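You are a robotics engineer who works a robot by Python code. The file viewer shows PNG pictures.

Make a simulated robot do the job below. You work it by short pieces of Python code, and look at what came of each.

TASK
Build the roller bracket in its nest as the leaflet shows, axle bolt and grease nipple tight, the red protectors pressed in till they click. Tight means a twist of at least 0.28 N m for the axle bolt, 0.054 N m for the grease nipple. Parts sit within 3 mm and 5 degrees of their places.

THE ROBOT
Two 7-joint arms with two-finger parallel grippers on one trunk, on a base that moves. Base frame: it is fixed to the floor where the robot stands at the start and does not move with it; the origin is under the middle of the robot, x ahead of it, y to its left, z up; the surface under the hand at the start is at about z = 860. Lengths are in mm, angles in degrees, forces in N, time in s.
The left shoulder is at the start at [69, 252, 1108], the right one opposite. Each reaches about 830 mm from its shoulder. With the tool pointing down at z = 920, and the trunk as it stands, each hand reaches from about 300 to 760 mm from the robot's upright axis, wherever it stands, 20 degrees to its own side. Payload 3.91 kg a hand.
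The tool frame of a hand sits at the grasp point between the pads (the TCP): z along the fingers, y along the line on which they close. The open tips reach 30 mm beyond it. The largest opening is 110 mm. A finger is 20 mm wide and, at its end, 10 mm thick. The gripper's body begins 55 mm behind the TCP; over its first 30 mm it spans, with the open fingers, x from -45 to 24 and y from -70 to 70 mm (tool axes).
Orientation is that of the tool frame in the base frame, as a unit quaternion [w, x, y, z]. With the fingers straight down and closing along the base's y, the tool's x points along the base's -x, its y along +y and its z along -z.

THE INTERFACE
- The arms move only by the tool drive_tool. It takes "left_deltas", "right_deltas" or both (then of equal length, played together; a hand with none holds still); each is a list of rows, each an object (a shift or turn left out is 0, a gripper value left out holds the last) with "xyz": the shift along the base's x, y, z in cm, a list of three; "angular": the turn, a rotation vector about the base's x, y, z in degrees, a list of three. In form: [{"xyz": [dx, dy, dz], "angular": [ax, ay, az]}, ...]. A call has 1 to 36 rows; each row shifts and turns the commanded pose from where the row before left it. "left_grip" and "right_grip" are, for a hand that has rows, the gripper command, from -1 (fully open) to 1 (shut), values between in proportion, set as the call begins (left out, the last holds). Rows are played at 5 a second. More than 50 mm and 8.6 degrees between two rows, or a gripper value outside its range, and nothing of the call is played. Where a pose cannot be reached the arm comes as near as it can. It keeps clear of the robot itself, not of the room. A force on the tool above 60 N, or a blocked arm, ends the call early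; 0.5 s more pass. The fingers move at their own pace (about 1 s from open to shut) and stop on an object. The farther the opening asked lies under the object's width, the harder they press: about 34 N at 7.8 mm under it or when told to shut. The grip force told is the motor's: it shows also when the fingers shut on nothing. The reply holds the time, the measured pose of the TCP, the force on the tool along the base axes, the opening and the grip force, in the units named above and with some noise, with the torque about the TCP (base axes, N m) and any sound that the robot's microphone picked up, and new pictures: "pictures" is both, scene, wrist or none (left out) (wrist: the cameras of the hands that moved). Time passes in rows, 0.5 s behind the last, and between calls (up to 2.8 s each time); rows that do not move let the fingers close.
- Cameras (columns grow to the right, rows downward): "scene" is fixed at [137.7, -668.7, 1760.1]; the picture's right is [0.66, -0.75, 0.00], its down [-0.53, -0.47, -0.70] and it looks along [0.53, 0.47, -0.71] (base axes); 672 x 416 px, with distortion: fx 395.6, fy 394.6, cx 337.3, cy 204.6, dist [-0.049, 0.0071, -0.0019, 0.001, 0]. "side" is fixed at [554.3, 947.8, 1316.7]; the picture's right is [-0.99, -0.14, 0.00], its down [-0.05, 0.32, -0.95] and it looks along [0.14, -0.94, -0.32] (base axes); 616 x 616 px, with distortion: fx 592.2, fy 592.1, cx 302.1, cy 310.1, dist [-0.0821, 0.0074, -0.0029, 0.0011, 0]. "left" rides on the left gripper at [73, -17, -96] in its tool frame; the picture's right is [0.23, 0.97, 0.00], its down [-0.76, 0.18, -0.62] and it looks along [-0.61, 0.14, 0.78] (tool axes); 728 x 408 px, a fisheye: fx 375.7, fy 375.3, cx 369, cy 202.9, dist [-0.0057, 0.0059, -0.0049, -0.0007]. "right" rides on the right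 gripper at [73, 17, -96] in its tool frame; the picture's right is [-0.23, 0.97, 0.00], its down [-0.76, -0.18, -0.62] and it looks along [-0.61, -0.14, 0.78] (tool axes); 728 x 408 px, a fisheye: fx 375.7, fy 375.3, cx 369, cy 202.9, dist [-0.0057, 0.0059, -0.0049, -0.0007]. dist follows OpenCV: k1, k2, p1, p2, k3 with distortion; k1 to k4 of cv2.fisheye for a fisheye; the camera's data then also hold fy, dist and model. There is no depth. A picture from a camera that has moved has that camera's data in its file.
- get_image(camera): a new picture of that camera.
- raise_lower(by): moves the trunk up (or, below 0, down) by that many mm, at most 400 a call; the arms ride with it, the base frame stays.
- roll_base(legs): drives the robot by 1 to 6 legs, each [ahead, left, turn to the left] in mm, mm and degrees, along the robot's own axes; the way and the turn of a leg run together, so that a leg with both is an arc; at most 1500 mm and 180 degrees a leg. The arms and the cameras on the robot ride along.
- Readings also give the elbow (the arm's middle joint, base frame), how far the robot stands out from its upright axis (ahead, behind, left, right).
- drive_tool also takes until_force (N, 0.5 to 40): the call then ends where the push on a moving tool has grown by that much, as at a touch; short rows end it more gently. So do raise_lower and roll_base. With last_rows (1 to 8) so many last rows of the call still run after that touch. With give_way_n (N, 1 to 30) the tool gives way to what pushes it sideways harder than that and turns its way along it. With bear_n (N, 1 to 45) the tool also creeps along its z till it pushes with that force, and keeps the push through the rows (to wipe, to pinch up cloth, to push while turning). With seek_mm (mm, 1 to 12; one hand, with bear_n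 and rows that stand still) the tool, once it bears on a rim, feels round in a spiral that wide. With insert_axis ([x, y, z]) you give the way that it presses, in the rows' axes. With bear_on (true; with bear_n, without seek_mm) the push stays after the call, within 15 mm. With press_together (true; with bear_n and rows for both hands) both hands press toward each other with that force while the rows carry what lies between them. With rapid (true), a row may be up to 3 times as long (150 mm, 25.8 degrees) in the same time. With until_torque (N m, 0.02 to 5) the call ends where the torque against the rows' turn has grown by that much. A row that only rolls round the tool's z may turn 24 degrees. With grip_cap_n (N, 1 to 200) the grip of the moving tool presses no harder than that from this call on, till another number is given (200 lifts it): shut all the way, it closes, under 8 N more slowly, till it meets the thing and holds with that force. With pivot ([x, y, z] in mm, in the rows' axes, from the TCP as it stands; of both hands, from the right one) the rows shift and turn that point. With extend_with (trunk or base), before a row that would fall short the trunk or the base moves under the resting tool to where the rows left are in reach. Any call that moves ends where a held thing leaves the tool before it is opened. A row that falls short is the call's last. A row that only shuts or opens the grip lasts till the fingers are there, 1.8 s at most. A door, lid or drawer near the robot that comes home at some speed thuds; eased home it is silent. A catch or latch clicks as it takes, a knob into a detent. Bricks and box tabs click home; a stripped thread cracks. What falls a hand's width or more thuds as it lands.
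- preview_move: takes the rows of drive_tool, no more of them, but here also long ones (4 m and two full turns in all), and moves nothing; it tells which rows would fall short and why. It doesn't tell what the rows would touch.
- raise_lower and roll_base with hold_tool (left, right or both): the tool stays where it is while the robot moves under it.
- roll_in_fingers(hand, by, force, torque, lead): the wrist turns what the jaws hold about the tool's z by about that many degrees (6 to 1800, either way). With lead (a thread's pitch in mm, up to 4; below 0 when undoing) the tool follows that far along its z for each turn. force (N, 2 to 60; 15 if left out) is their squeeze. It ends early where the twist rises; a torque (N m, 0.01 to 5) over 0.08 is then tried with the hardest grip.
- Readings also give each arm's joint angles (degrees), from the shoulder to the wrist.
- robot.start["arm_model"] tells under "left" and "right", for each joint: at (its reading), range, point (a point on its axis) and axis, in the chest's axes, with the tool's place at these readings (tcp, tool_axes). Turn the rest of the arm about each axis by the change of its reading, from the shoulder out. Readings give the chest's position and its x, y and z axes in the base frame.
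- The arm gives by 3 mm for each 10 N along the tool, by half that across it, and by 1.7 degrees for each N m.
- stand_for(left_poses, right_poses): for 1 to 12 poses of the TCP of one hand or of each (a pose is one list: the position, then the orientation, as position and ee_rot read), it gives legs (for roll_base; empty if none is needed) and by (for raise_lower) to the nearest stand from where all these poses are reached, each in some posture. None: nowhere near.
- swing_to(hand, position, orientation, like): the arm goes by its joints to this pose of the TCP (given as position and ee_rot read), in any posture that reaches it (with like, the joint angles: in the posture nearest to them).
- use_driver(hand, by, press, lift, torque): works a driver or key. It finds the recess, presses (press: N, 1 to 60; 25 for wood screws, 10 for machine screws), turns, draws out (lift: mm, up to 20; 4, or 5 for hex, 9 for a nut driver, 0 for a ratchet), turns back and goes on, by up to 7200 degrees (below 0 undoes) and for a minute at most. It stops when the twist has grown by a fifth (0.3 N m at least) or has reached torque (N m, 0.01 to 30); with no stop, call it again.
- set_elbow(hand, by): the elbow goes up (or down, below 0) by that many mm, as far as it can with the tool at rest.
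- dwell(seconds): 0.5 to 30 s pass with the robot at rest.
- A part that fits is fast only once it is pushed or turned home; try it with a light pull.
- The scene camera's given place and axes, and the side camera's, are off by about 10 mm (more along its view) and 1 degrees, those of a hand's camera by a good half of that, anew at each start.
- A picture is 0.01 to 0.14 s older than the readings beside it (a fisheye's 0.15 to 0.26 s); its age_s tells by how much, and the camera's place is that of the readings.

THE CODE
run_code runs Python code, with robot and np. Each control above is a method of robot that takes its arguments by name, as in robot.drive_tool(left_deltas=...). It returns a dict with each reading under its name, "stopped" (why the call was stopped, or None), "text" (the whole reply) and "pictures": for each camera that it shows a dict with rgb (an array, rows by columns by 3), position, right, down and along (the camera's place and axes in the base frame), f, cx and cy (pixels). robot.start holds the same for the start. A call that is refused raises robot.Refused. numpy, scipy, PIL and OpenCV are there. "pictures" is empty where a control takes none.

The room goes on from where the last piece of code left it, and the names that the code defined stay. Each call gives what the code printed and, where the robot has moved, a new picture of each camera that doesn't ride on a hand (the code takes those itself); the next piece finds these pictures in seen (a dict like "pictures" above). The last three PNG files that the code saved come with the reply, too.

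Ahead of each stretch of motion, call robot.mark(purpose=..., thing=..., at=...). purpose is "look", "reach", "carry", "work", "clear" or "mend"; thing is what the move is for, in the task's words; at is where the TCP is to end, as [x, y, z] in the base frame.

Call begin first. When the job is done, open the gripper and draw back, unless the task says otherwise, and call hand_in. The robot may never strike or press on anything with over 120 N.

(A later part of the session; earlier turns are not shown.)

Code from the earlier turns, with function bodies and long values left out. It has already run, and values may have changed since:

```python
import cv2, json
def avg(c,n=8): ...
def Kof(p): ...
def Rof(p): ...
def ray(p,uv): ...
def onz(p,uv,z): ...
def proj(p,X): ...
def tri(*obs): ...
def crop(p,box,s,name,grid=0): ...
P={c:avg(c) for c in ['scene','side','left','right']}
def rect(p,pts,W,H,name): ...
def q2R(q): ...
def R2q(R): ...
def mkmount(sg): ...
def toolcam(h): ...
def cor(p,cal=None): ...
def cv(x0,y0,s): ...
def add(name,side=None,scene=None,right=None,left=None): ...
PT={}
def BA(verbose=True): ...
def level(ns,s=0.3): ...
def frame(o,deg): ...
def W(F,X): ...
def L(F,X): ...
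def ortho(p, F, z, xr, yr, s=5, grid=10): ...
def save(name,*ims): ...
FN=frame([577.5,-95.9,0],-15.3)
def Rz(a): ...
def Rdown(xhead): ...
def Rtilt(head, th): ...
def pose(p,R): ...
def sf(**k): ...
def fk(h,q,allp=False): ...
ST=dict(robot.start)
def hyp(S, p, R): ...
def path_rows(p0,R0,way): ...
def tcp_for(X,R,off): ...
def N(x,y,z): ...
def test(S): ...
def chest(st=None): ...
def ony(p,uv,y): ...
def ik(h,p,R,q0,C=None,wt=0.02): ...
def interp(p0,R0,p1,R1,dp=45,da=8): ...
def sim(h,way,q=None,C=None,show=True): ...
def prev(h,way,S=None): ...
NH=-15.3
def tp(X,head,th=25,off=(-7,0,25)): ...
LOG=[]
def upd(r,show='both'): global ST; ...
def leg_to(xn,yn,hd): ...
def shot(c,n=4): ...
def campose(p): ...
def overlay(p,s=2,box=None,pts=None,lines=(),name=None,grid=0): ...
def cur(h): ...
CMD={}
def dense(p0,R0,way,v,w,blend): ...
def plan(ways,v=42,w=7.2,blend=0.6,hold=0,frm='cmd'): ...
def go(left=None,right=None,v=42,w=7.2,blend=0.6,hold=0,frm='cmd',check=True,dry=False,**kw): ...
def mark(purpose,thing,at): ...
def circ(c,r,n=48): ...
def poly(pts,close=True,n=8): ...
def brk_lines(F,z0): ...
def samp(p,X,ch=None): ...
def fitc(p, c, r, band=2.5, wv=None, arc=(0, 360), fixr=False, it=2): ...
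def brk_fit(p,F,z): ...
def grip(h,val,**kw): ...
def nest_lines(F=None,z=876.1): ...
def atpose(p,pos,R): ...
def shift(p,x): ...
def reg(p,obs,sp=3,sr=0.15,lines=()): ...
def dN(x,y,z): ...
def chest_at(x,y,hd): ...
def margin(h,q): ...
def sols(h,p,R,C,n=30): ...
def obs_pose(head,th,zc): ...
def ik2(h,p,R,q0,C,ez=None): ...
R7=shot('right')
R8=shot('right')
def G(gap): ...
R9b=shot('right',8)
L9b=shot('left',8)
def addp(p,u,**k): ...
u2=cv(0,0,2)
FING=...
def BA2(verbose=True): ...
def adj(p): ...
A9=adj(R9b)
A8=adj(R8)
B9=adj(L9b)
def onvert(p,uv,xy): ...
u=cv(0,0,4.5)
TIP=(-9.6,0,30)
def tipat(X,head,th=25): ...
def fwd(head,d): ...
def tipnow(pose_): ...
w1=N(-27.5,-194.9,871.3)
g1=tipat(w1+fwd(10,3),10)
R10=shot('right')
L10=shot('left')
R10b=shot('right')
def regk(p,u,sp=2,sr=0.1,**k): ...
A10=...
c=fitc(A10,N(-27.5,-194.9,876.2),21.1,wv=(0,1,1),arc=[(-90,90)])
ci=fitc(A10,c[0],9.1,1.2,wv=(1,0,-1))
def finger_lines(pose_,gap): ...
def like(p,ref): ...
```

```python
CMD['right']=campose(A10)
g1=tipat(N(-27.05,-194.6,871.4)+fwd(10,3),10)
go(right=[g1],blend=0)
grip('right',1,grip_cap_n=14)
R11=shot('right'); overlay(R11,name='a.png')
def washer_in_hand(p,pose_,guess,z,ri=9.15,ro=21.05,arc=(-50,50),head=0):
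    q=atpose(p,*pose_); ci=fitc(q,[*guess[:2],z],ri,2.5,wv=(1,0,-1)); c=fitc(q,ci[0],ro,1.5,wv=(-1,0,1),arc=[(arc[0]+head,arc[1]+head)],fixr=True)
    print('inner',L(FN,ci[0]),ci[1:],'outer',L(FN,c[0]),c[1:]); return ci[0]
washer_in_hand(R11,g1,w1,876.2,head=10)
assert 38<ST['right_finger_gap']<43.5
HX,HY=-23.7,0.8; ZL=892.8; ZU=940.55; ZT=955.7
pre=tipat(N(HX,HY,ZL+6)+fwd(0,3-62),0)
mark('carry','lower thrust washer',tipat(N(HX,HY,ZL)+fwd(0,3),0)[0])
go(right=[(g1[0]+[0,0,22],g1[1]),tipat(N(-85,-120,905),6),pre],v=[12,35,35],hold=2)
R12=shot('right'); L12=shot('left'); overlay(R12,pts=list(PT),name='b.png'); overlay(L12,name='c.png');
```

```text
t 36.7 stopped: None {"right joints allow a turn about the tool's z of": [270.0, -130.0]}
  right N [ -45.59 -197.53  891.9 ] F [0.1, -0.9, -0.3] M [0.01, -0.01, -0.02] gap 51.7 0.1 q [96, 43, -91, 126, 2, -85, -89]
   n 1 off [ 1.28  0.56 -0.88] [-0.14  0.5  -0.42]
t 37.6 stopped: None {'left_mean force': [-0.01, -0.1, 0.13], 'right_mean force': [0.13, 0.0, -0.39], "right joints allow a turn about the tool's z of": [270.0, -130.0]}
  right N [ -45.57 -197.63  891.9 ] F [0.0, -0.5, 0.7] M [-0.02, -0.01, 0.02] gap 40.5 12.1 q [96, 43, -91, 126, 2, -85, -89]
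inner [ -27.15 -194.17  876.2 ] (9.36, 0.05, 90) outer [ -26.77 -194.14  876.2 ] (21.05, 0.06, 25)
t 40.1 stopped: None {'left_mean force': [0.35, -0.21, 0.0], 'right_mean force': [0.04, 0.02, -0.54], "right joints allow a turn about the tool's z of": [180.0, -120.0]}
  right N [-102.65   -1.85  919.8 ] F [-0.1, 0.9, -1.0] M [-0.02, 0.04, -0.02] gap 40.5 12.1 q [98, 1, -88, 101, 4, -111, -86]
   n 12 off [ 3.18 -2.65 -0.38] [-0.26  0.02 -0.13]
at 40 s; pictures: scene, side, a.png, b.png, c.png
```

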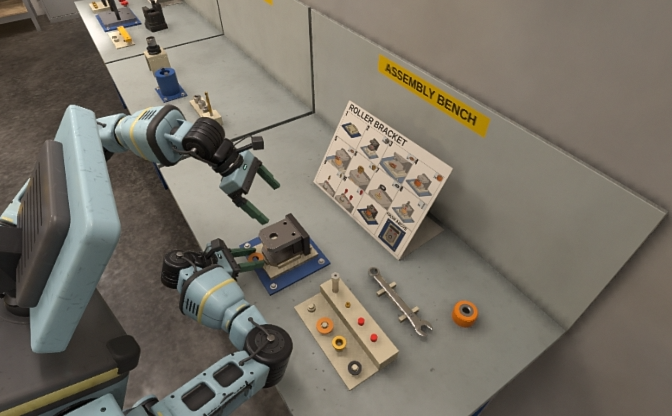

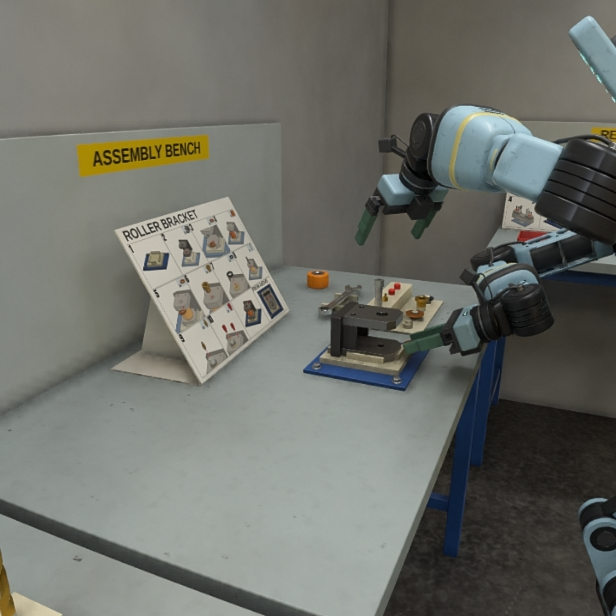

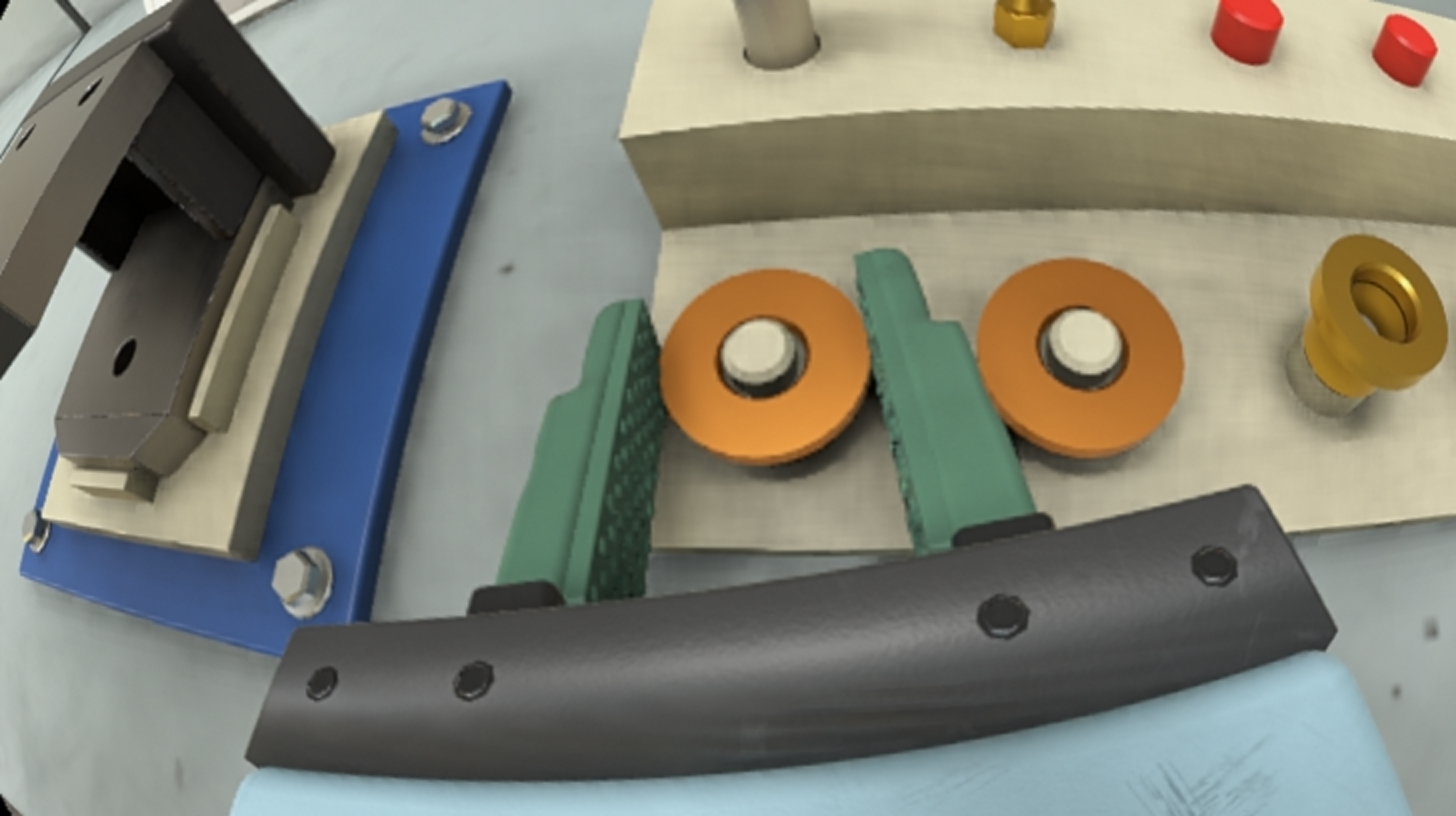

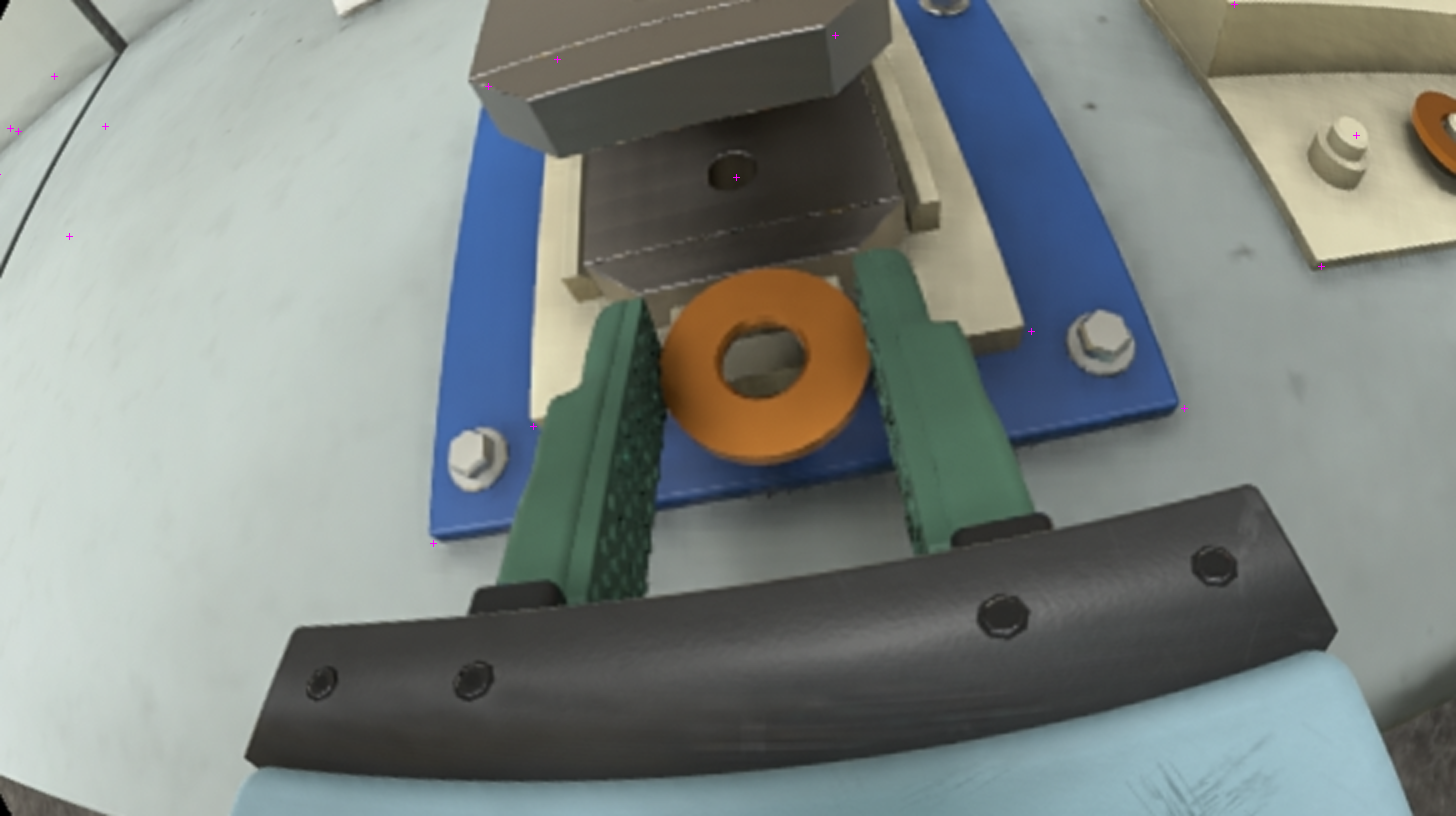

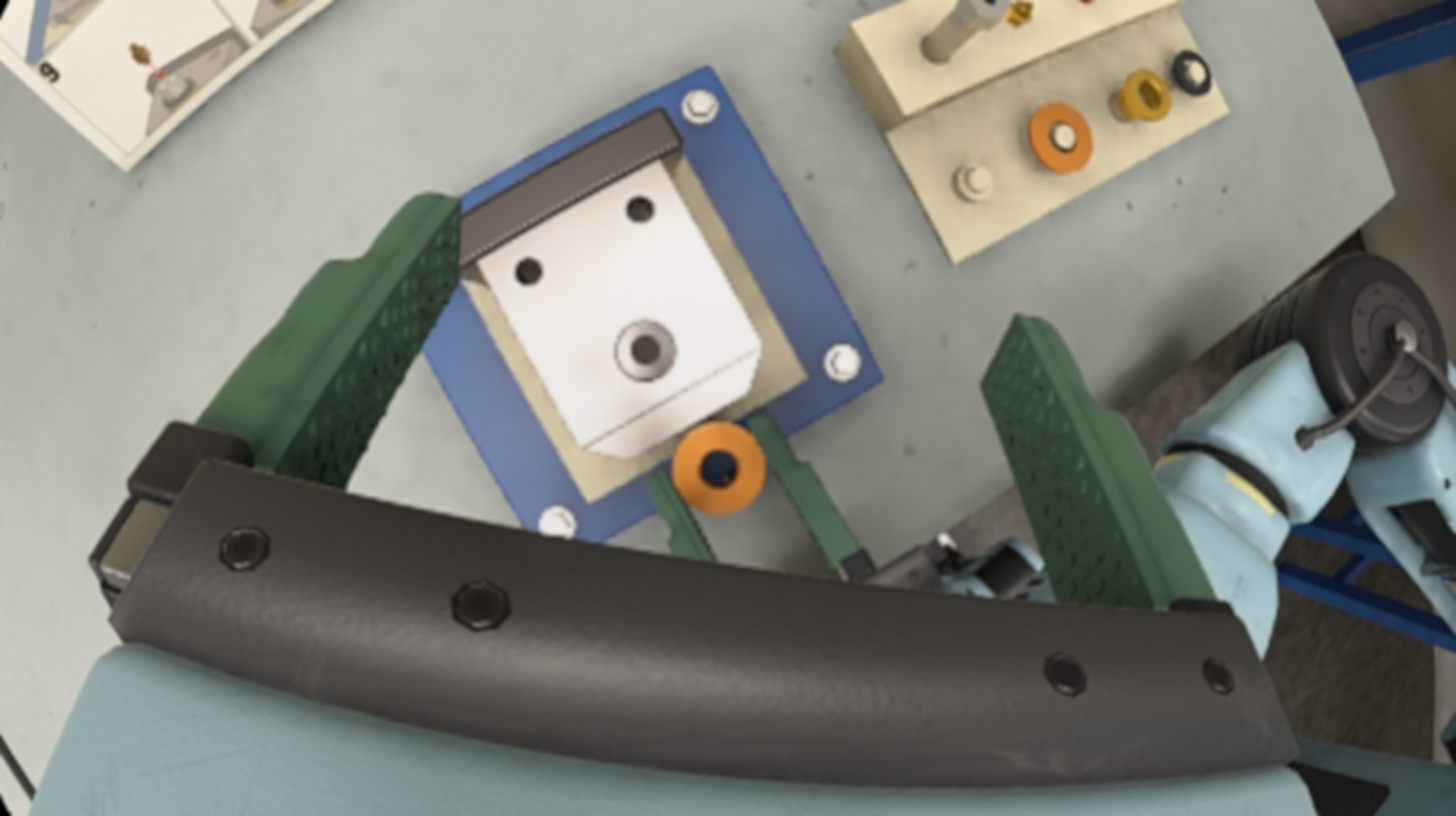

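```python
A12=regk(R12,u2,sp=3,Low=(732,171),cU1=(826,28),nestFR=(1022,324),nestFL=(530,419),blueFR=(1178,401),blueFL=(429,536),trayA=(1318,261),peg1=(1352,130))
A11=regk(R11,u2,sp=3,blkA=(619,137),trayA=(625,548)if 0 else (627,545),blueBR=(506,80),nestBR=(383,109),nestFR=(226,555),nestFL=(41,519),blueFL=(20,575),peg1=(756,347),peg2=(1086,338),Low=(125,357),bush=(1383,302))
print('grasp tip',tipnow(campose(A11)),'now',tipnow(campose(A12)),tipnow(CMD['right']))
wc=washer_in_hand(A11,campose(A11),w1,876.2,head=10); a,B=campose(A11); WH=B.T@(wc-a); print('in hand',WH)
a,B=campose(A12); print('washer now',L(FN,a+B@WH))
def obsreg(p):
    q=like(p,B9)
    for it in range(2):
        d=[fitc(q,PT[n],r_,2.5,wv=(0,1,1))[0]-PT[n] for n,r_ in[('S1',5.1),('S2',5.1)]]
        q=shift(q,np.r_[-np.mean(d,0),0,0,0])
    return q
B12=obsreg(L12)
hT=fitc(B12,PT['H'],11.4,1.5,wv=(1,1,1)); hL=fitc(B12,PT['Low'],6,2,wv=(1,1,1)); print('top',L(FN,hT[0]),hT[1:],'low',L(FN,hL[0]),hL[1:])
wn=a+B@WH; c=fitc(B12,wn,8.6,3,wv=(1,0,-1)); print('seen from above',L(FN,c[0]),c[1:])
CMD['right']=campose(A12)
Rw=Rtilt(NH,25)
tgt=(N(HX,HY,ZL+3.6+3.5)-Rw@WH,Rw); print(tipnow(tgt))
go(right=[(tgt[0]+dN(-25,0,1),Rw),tgt],v=[16,10],blend=0.5,hold=2)
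L13=shot('left'); R13=shot('right'); B13=obsreg(L13)
c=fitc(B13,N(HX,HY,ZL+7),8.6,2.2,wv=(1,0,-1)); print('seen from above',L(FN,c[0]),c[1:])
FH=frame(N(HX,HY,0),NH)
save('a.png',ortho(B13,FH,ZL+7,(-20,20),(-20,20),20,5)); overlay(R13,pts=list(PT),name='b.png');
```

```text
reg [-2.14 -1.18 -0.34] [ 0.   -0.    0.04] res 2.5
reg [ 0.29 -0.87  0.33] [-0.07  0.    0.07] res 5.3
grasp tip [ -23.44 -194.57  870.08] now [-81.68  -2.06 897.04] [-82.7   0.8 898.8]
inner [ -27.17 -194.89  876.2 ] (9.24, 0.05, 90) outer [ -27.13 -194.95  876.2 ] (21.05, 0.05, 25)
in hand [-5.69 -0.29 24.  ]
washer now [-85.46  -1.74 903.13]
top [-23.19   1.4  955.72] (11.75, 0.09, 90) low [-23.4    1.1  893.24] (6.67, 0.12, 90)
seen from above [-86.48  -1.08 903.13] (8.54, 0.09, 90)
[-19.91   0.51 893.82]
t 42.0 stopped: None {'left_mean force': [0.07, -0.09, 0.21], 'right_mean force': [-1.72, 0.96, 4.49], "right joints allow a turn about the tool's z of": [190.0, -120.0]}
  right N [-44.55   4.82 917.9 ] F [-2.0, 0.0, 4.0] M [-0.1, -0.03, -0.02] gap 40.5 11.9 q [99, 2, -87, 92, 5, -100, -88]
   n 9 off [-1.51  4.3   2.7 ] [-0.04 -0.2  -0.  ]
seen from above [-24.09   1.24 899.8 ] (6.11, 0.11, 83)
at 42 s; pictures: scene, side, a.png, b.png
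```

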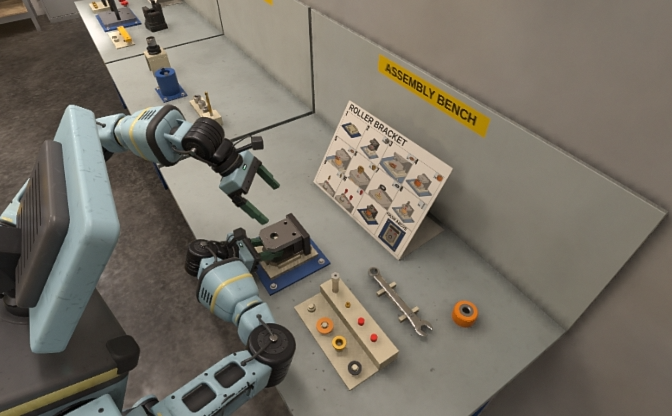

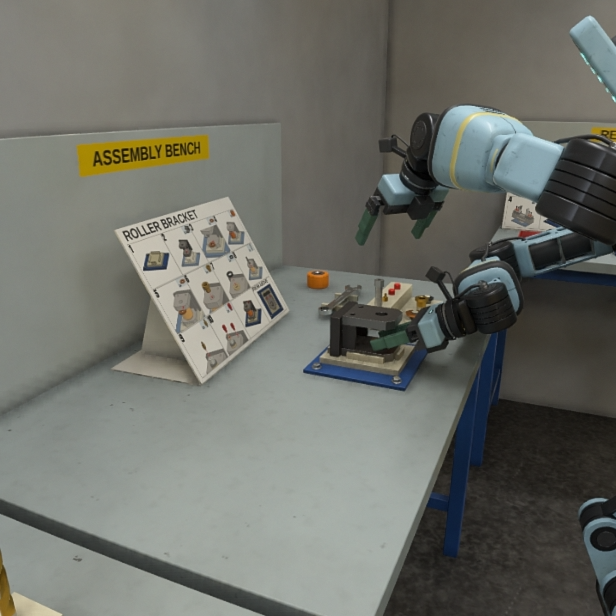

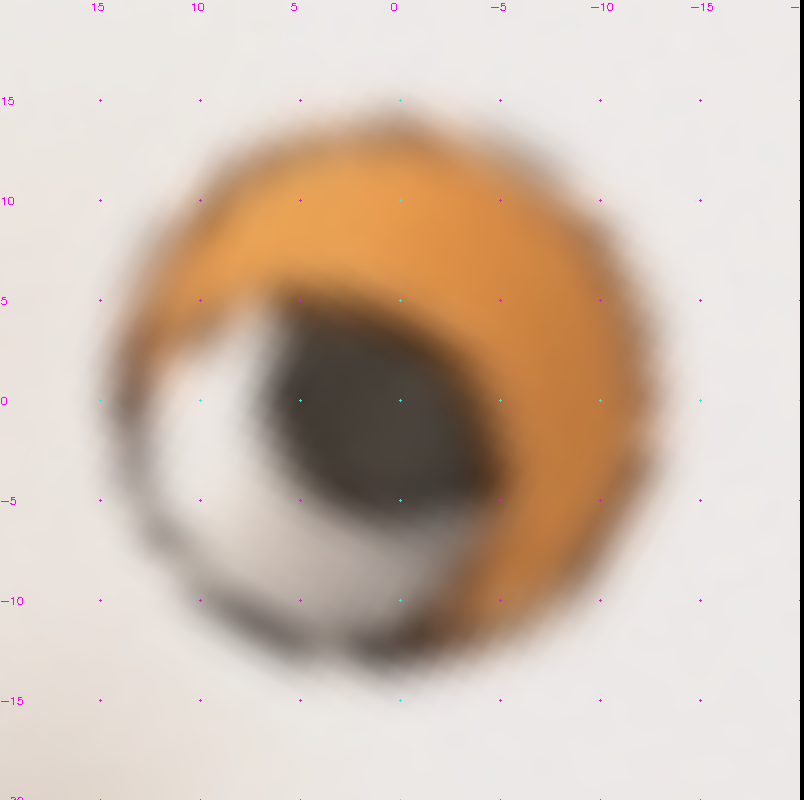

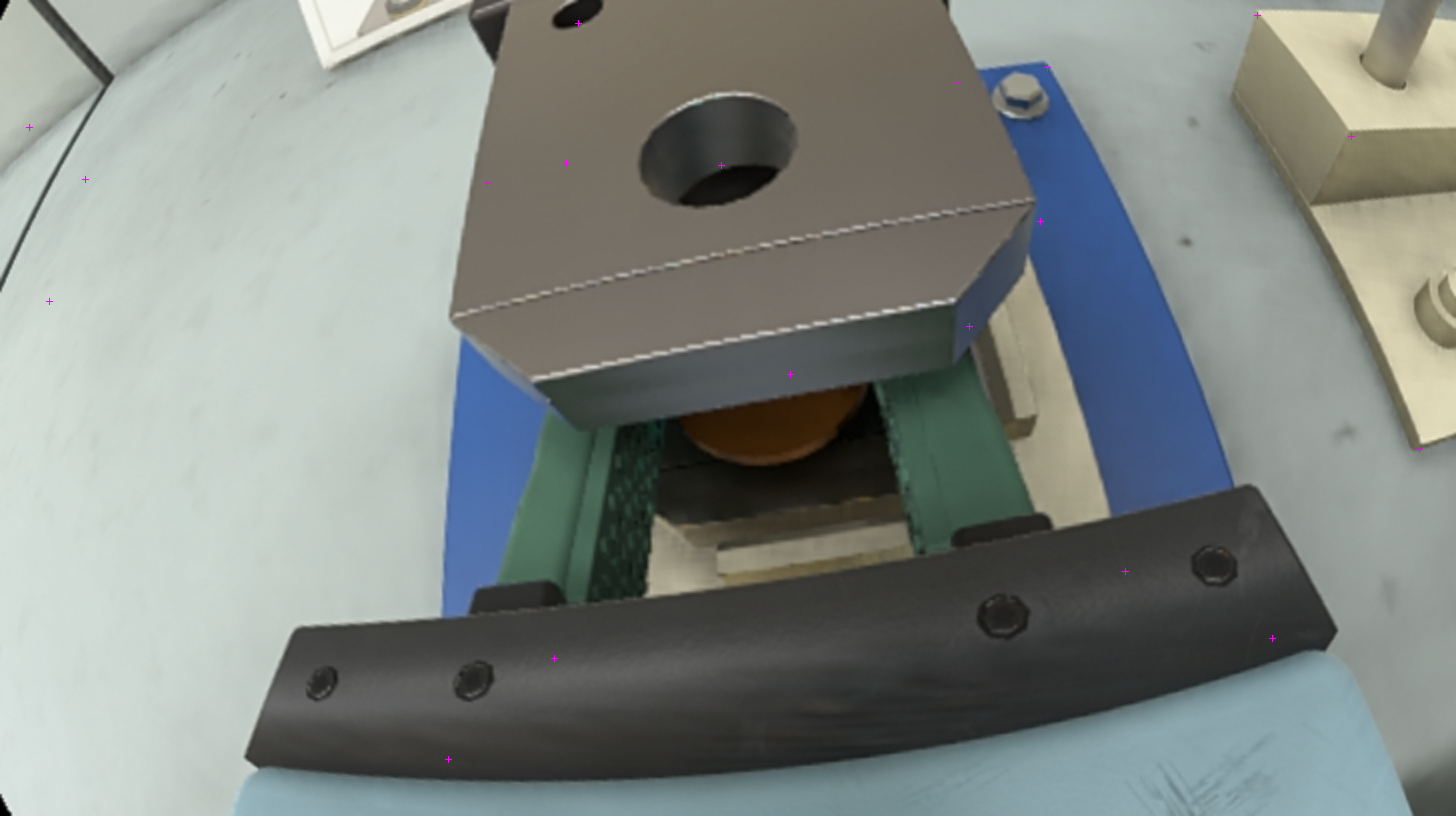

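```python
R13b=shot('right'); L13b=shot('left'); print(np.abs(R13b['rgb'].astype(float)-R13['rgb']).mean())
A13=regk(R13b,u2,sp=3,H=(718,147),S2=(577,11),cU1=(955,300),cU2=(1035,199),blkA=(1344,130),blkB=(1258,9),blueBR=(1046,62),trayA=(1420,443))
print(tipnow(campose(A13)),tipnow(CMD['right']),tipnow(cur('right')))
a,B=campose(A13); print('washer',L(FN,a+B@WH))
print(LOG[-1]['text'])
for r in LOG[-6:]:
    C=chest(r); a,B=fk('right',r['right_joint angles']); print(tipnow((C[0]+C[1]@a,C[1]@B)),tipnow((np.array(r['right_position']),q2R(r['right_ee_rot']))),r['chest position'],r['robot x, y, heading'])
S13=shot('side',8); crop(S13,(330,260,530,390),7,'a.png');
```

```text
2.592466153127918
reg [-2.93 -0.48 -1.47] [-0.07 -0.15  0.27] res 7.3
[-23.17   4.56 895.87] [-19.91   0.51 893.82] [-21.34   4.8  896.6 ]
washer [-27.02   4.82 901.91]
time_s: 42.0
left_position: [540.1, -94.4, 1119.8]
left_ee_rot: [0.141, 0.845, -0.442, 0.267]
left_wrist_force: [0.0, 0.6, 0.4]
left_mean force: [0.07, -0.09, 0.21]
left_moment: [-0.01, 0.03, 0.01]
left_finger_gap: 109.8
left_finger_force: 0.0
left_joint angles: [143.2, 24.4, -95.2, 86.4, -75.1, 61.6, 11.6]
left_elbow: [326.5, 257.8, 1231.1]
right_position: [535.8, -79.5, 917.9]
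right_ee_rot: [0.072, 0.835, -0.112, 0.534]
right_wrist_force: [-2.0, 0.0, 4.0]
right_mean force: [-1.72, 0.96, 4.49]
right_moment: [-0.1, -0.03, -0.02]
right_finger_gap: 40.5
right_finger_force: 11.9
right_joint angles: [99.2, 2.5, -87.0, 92.2, 4.6, -100.4, -88.1]
right_elbow: [317.4, -335.2, 992.3]
right joints allow a turn about the tool's z of: [190.0, -120.0]
trunk travel left (down, up): [-371.0, 144.0]
robot x, y, heading: [-47.8, -79.6, -3.2]
stands out: [659.0, 301.0, 431.0, 313.0]
chest position: [-1.9, -81.3, 1114.7]
chest axes: [[0.8705, -0.054, -0.4892], [0.0618, 0.9981, -0.0001], [0.4883, -0.0302, 0.8722]]
[ -32.4  -196.28  900.47] [ -33.77 -195.46  901.25] [-0.2, -82.3, 1114.0] [-47.8, -79.6, -3.2]
[ -24.13 -193.51  870.27] [ -24.49 -192.42  870.58] [-0.2, -82.3, 1114.0] [-47.8, -79.6, -3.2]
[ -22.7  -194.23  869.57] [ -22.97 -193.73  870.31] [-0.2, -82.2, 1114.0] [-47.8, -79.6, -3.2]
[ -22.96 -194.34  869.22] [ -22.94 -193.83  870.31] [-0.3, -82.3, 1114.0] [-47.8, -79.6, -3.2]
[-79.7   -2.35 896.95] [-79.53  -2.   898.41] [-0.2, -82.6, 1115.3] [-47.8, -79.6, -3.2]
[-22.01   5.22 895.62] [-21.34   4.8  896.6 ] [-1.9, -81.3, 1114.7] [-47.8, -79.6, -3.2]
at 42 s; pictures: a.png
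```

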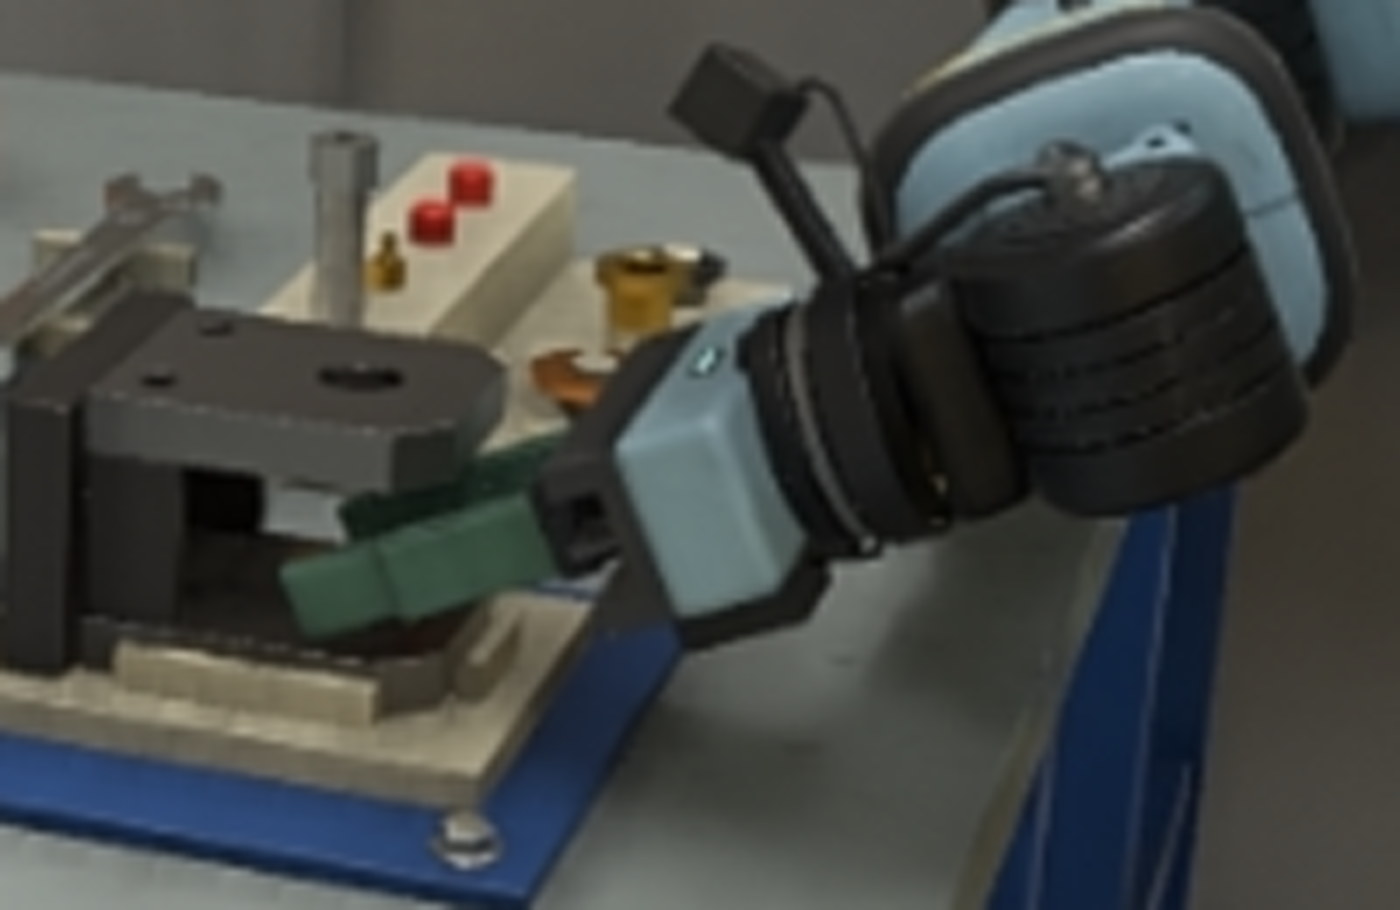

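```python
AX=np.array([-23.35,1.15])   # bore axis as the left camera sees it
def look_bore(z,r=8.6,guess=(0,0),band=3,wv=(1,0,-1),name='a.png'):
    p=obsreg(shot('left',6)); c=fitc(p,N(AX[0]+guess[0],AX[1]+guess[1],z),r,band,wv=wv,fixr=True,it=3); e=L(FN,c[0])[:2]-AX; print('  off axis',e,c[1:])
    a=ortho(p,frame(N(*AX,0),NH),z,(-20,20),(-20,20),20,5); cv2.circle(a,(int(400-e[1]*20),int(400-e[0]*20)),int(r*20),(0,255,0),1); save(name,a); return e
def nudge(h,x,y,z,**k):
    p,R=CMD[h]; return go(**{h:[(p+dN(x,y,z),R)]},**{'v':4,'blend':0,'hold':2,**k})
e=look_bore(ZL+8,guess=(-3.5,4),band=2)
nudge('right',-e[0],-e[1],1.2)
e=look_bore(ZL+8,name='b.png')
```

```text
off axis [-3.85  3.49] (8.6, 0.19, 70)
t 42.9 stopped: None {'left_mean force': [-0.13, 0.2, -0.16], 'right_mean force': [-0.65, 0.15, 0.81], "right joints allow a turn about the tool's z of": [190.0, -120.0]}
  right N [-38.69   0.82 917.3 ] F [0.1, -0.1, 0.5] M [-0.03, 0.0, -0.04] gap 40.5 12.5 q [99, 3, -87, 92, 5, -100, -88]
   n 4 off [0.51 3.8  0.9 ] [ 0.06 -0.19  0.06]
  off axis [ 0.44 -0.71] (8.6, 0.34, 90)
at 43 s; pictures: scene, side, a.png, b.png
```

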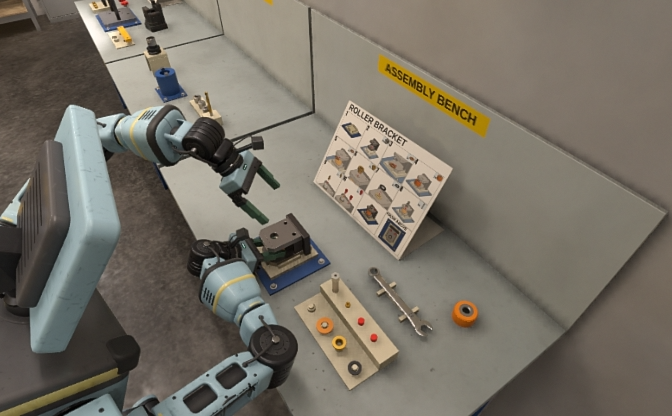

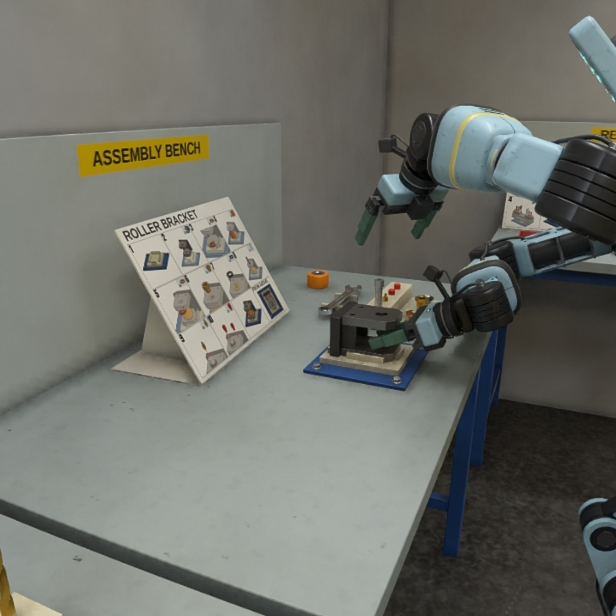

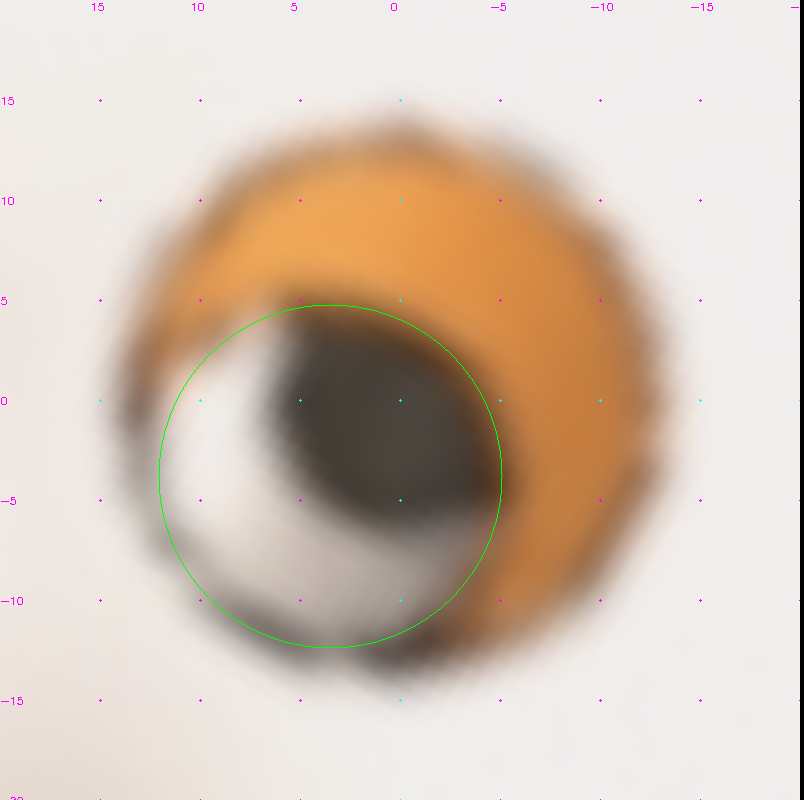

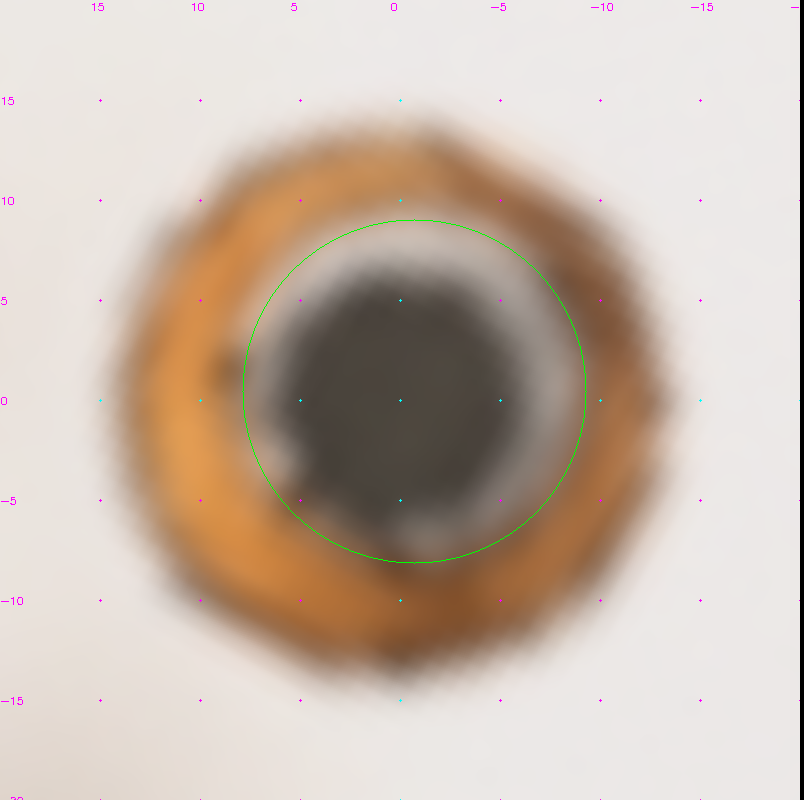

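```python
e=look_bore(ZL+8,r=9.2,band=1.8,name='a.png')
nudge('right',-e[0],-e[1],0.3,hold=1)
e=look_bore(ZL+8,r=9.2,band=1.8,name='b.png')
if np.linalg.norm(e)<0.9:
    mark('clear','lower thrust washer',pre[0])
    grip('right',G(49))
    e=look_bore(ZL+3.6,r=9.2,band=1.8,name='c.png')
```

```text
off axis [ 0.65 -0.38] (9.2, 0.19, 90)
t 43.4 stopped: None {"right joints allow a turn about the tool's z of": [190.0, -120.0]}
  right N [-39.85  -0.22 916.9 ] F [0.8, -0.7, 0.7] M [0.03, 0.01, 0.0] gap 40.5 12.3 q [99, 3, -87, 92, 5, -100, -88]
   n 2 off [-0.01  2.38  0.2 ] [ 0.09 -0.19  0.22]
  off axis [ 0.69 -0.3 ] (9.2, 0.2, 90)
t 44.0 stopped: None {'left_mean force': [0.11, -0.16, 0.07], 'right_mean force': [-0.14, -0.03, -0.03], "right joints allow a turn about the tool's z of": [190.0, -120.0]}
  right N [-39.98  -0.15 916.9 ] F [0.5, 0.3, -0.2] M [-0.01, 0.02, 0.03] gap 48.9 0.1 q [99, 3, -87, 92, 5, -100, -88]
  off axis [ 0.04 -0.  ] (9.2, 0.15, 90)
at 44 s; pictures: scene, side, a.png, b.png, c.png
```

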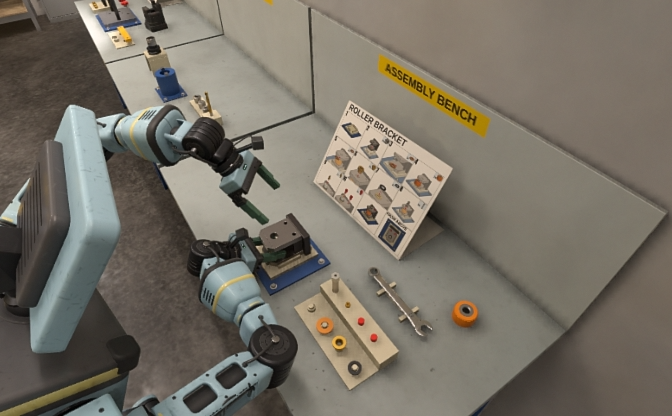

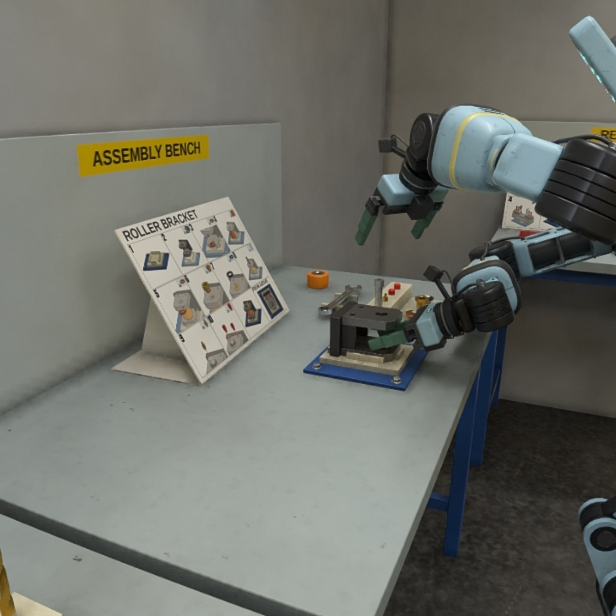

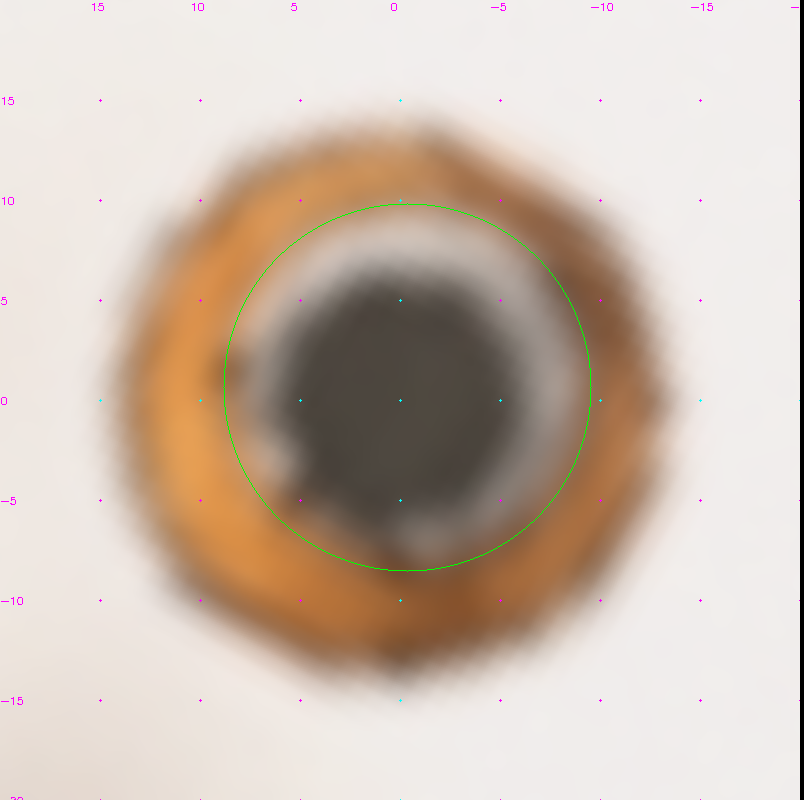

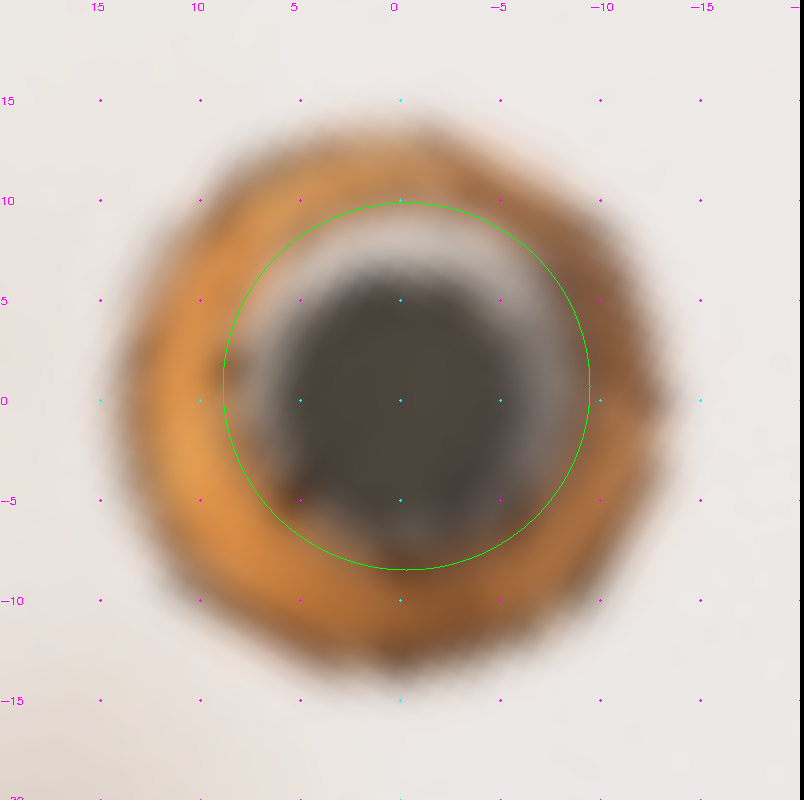

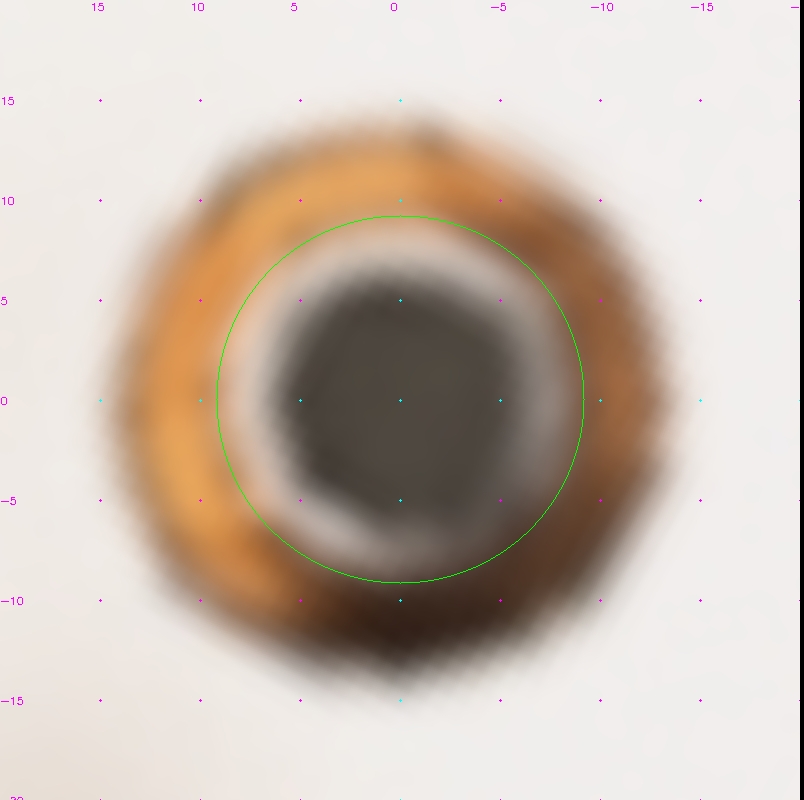

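```python
addp(R10b,u2,blkA=(627,141),trayA=(629,541),blueBR=(515,84),nestBR=(394,112),nestFR=(241,548),nestFL=(53,513),blueFL=(30,568),peg1=(762,349),peg2=(1084,340),Low=(137,354),bush=(1378,304))
addp(R12,u2,Low=(732,171),cU1=(826,28),nestFR=(1022,324),nestFL=(530,419),blueFR=(1178,401),blueFL=(429,536),trayA=(1318,261),peg1=(1352,130))
addp(R13b,u2,H=(718,147),S2=(577,11),cU1=(955,300),cU2=(1035,199),blkA=(1344,130),blkB=(1258,9),blueBR=(1046,62),trayA=(1420,443))
FING=[(h,(T[0],T[1]+np.sign(T[1])*0.9,T[2]),uv) for h,T,uv in FING]
BA2()
B9=adj(L9b)
p,R=CMD['right']; CMD['right']=(p+dN(0,2.7,0.7),R); p,R=CMD['right']
w2=fitc(adj(R10b),[*PT['peg2'][:2],876.2],9.15,1.5,wv=(1,0,-1))[0]; print('w2',L(FN,w2))
h2=tipat(w2+[0,0,17],10)
mark('reach','upper thrust washer',tipat(w2+[0,0,-5],10)[0])
go(right=[(p+dN(-12,0,2.5),R),(p+dN(-62,0,8),R),tipat(N(-85,-120,915),6),(h2[0]+[0,0,12],h2[1]),h2],v=[10,25,40,40,15],blend=0.5,right_grip=G(52),hold=2)
R14=shot('right'); overlay(R14,pts=list(PT),name='b.png'); e=look_bore(ZL+3.6,r=9.2,band=1.8,name='c.png')
```

```text
cost 152.78669876292662 {'scene': array([ 7.09, -6.66,  2.05, -0.44, -0.5 , -0.45]), 'side': array([ 1.72,  1.94,  1.85,  0.15, -0.06, -0.02]), 'left': array([1.02, 0.87, 0.09, 0.66, 0.43, 0.11]), 'right': array([-3.06, -1.42, -7.5 ,  0.15,  0.23, -0.1 ])} [np.float64(9.651332546803026)]
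right [0.37 0.68 0.5 ] [-0.04 -0.02  0.03]
left [-0.51  0.5   0.02] [0.04 0.08 0.08]
right [ 0.33  0.55 -1.89] [-0.02 -0.04 -0.07]
right [ 2.03 -1.82  0.1 ] [ 0.28  0.05 -0.45]
left [ 0.26 -1.29 -1.07] [ 0.08 -0.   -0.05]
right [0.36 0.76 0.38] [-0.01 -0.04  0.05]
left [0.21 0.82 0.39] [ 0.02 -0.04 -0.02]
right [0.29 0.38 0.1 ] [ 0.   -0.    0.03]
left [ 0.05  0.12 -0.55] [-0.01 -0.01 -0.  ]
left [0.12 0.14 1.13] [0.01 0.01 0.  ]
right [-1.3  -0.69  3.28] [-0.01  0.04 -0.01]
right [-0.95 -0.47 -0.26] [-0.05  0.03 -0.03]
right [-1.56 -0.51 -1.23] [-0.03 -0.06  0.29]
H [-23.68   0.48 957.67] [0.1, 0.0, 0.7, 0.5, 0.1, 0.2, 0.3]
Low [-23.69   0.7  895.16] [0.4, 0.4, 0.7, 0.1, 0.7, 0.2]
S1 [ 24.51 -23.21 957.83] [0.1, 0.1, 0.3, 0.3, 0.1]
S2 [ 24.71  24.8  957.98] [0.2, 0.1, 0.1, 0.2, 0.2, 0.2]
bF1 [208.1  544.01 937.11] [0.1, 0.2]
bF2 [153.09 459.58 937.02] [0.2, 0.3]
bF3 [153.39 459.4  861.08] [0.0, 0.0]
bHole [247.97 458.86 938.46] [0.1, 0.1, 0.2, 0.1, 0.1]
bLow [247.53 456.97 876.95] [0.1, 0.1]
bS1 [220.69 504.76 938.47] [0.1, 0.1, 0.2, 0.2]
bS2 [194.99 464.74 938.44] [0.1, 0.3, 0.1, 0.2, 0.2]
blkA [  17.46 -165.22  898.62] [0.3, 0.5, 0.1, 0.5, 0.3, 0.5, 0.6, 0.3, 0.4, 1.6]
blkB [  71.65 -164.97  899.31] [0.2, 0.2, 0.5, 0.1, 0.7, 0.5, 0.2, 0.9]
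blkC [  17.38 -415.23  898.94] [0.2, 0.2, 0.3, 0.1, 0.3]
blkD [  72.29 -416.36  899.08] [0.7, 0.3, 0.2, 0.3, 0.3, 0.7]
blueBL [ 92.49  99.24 865.9 ] [0.2, 0.2, 0.1]
blueBR [ 91.45 -99.33 865.96] [0.7, 0.3, 0.5, 0.2, 0.7, 0.1, 0.4, 0.2, 0.2]
blueFL [-97.03  99.96 865.88] [0.1, 0.1, 0.9, 0.5, 0.6, 0.6, 0.3, 0.4, 0.4]
blueFR [-96.74 -99.21 865.88] [0.2, 0.5, 0.3, 0.6, 0.4, 0.1, 0.3, 0.2]
bolt [  41.79 -200.5   963.63] [0.3, 0.3, 0.2, 0.3, 0.4, 0.7, 0.3]
bush [ -27.9  -321.    895.35] [0.8, 0.1, 0.6, 0.1, 0.3, 0.1, 0.3]
cU1 [-56.35 -25.45 957.25] [0.5, 0.1, 0.9, 0.4, 0.6]
cU2 [-43.64 -39.14 957.87] [0.5, 0.9, 0.9, 0.2]
nestBL [ 75.27  62.01 879.  ] [0.4, 0.3, 0.4]
nestBR [ 74.63 -62.   878.98] [0.4, 0.6, 0.6, 0.4, 0.4, 0.1, 0.1, 0.1]
nestFL [-74.63  62.17 878.69] [0.1, 0.5, 0.2, 0.0, 0.4, 0.3, 0.3, 0.2, 0.1]
nestFR [-74.72 -61.5  878.62] [0.3, 0.2, 0.5, 0.7, 0.5, 0.5, 0.1, 1.6, 1.0]
nip [  42.04 -255.33  915.34] [0.3, 0.2, 0.4]
peg1 [ -27.86 -195.21  881.74] [0.4, 0.3, 0.1, 0.5, 0.8, 0.9, 0.3, 0.4, 0.5, 0.1]
peg2 [ -27.73 -258.41  881.49] [0.3, 0.2, 0.2, 0.5, 0.6, 0.3, 0.3, 0.1]
peg4 [ -28.23 -384.76  881.3 ] [0.2, 0.1, 0.2, 0.5, 0.3, 0.4]
red1 [  42.23 -310.19  909.3 ] [0.2, 0.5, 0.1, 0.3, 0.1]
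red2 [  42.32 -360.58  909.25] [0.3, 0.5, 0.2, 0.5, 0.4, 0.8]
roller [ 277.39 -427.48  897.4 ] [0.2, 0.2, 0.4, 0.3]
trayA [ -62.86 -165.29  864.47] [0.3, 0.1, 0.2, 0.7, 0.6, 0.6, 0.5, 0.2, 0.7]
trayB [ -63.01 -415.18  864.7 ] [0.6, 0.3, 0.5, 0.6, 0.3]
right (10, np.float64(55.9), 30) [-0.31 -0.52]
right (-10, np.float64(55.9), 30) [-0.23 -0.07]
right (10, np.float64(-55.9), 30) [-0.27 -0.35]
right (-10, np.float64(-55.9), 30) [-0.23  0.19]
left (10, np.float64(55.9), 30) [ 0.18 -0.2 ]
left (-10, np.float64(55.9), 30) [ 0.01 -0.18]
left (10, np.float64(-55.9), 30) [-0.26  0.25]
right (10, np.float64(-26.799999999999997), 30) [0.54 0.14]
right (-10, np.float64(-26.799999999999997), 30) [-0.3  -0.25]
right (10, np.float64(26.799999999999997), 30) [-0.1   0.15]
w2 [ -26.77 -258.82  876.2 ]
t 47.1 stopped: None {'left_mean force': [0.03, 0.22, 0.13], 'right_mean force': [0.22, 0.12, 0.12], "right joints allow a turn about the tool's z of": [320.0, -120.0]}
  right N [ -51.34 -264.83  913.4 ] F [0.0, -1.2, 0.5] M [0.03, 0.01, 0.0] gap 51.9 0.1 q [96, 57, -88, 134, 3, -78, -91]
   n 15 off [-1.78 -2.   -1.18] [ 0.13 -0.03  0.21]
  off axis [-0.01  0.17] (9.2, 0.21, 90)
at 47 s; pictures: scene, side, b.png, c.png
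```

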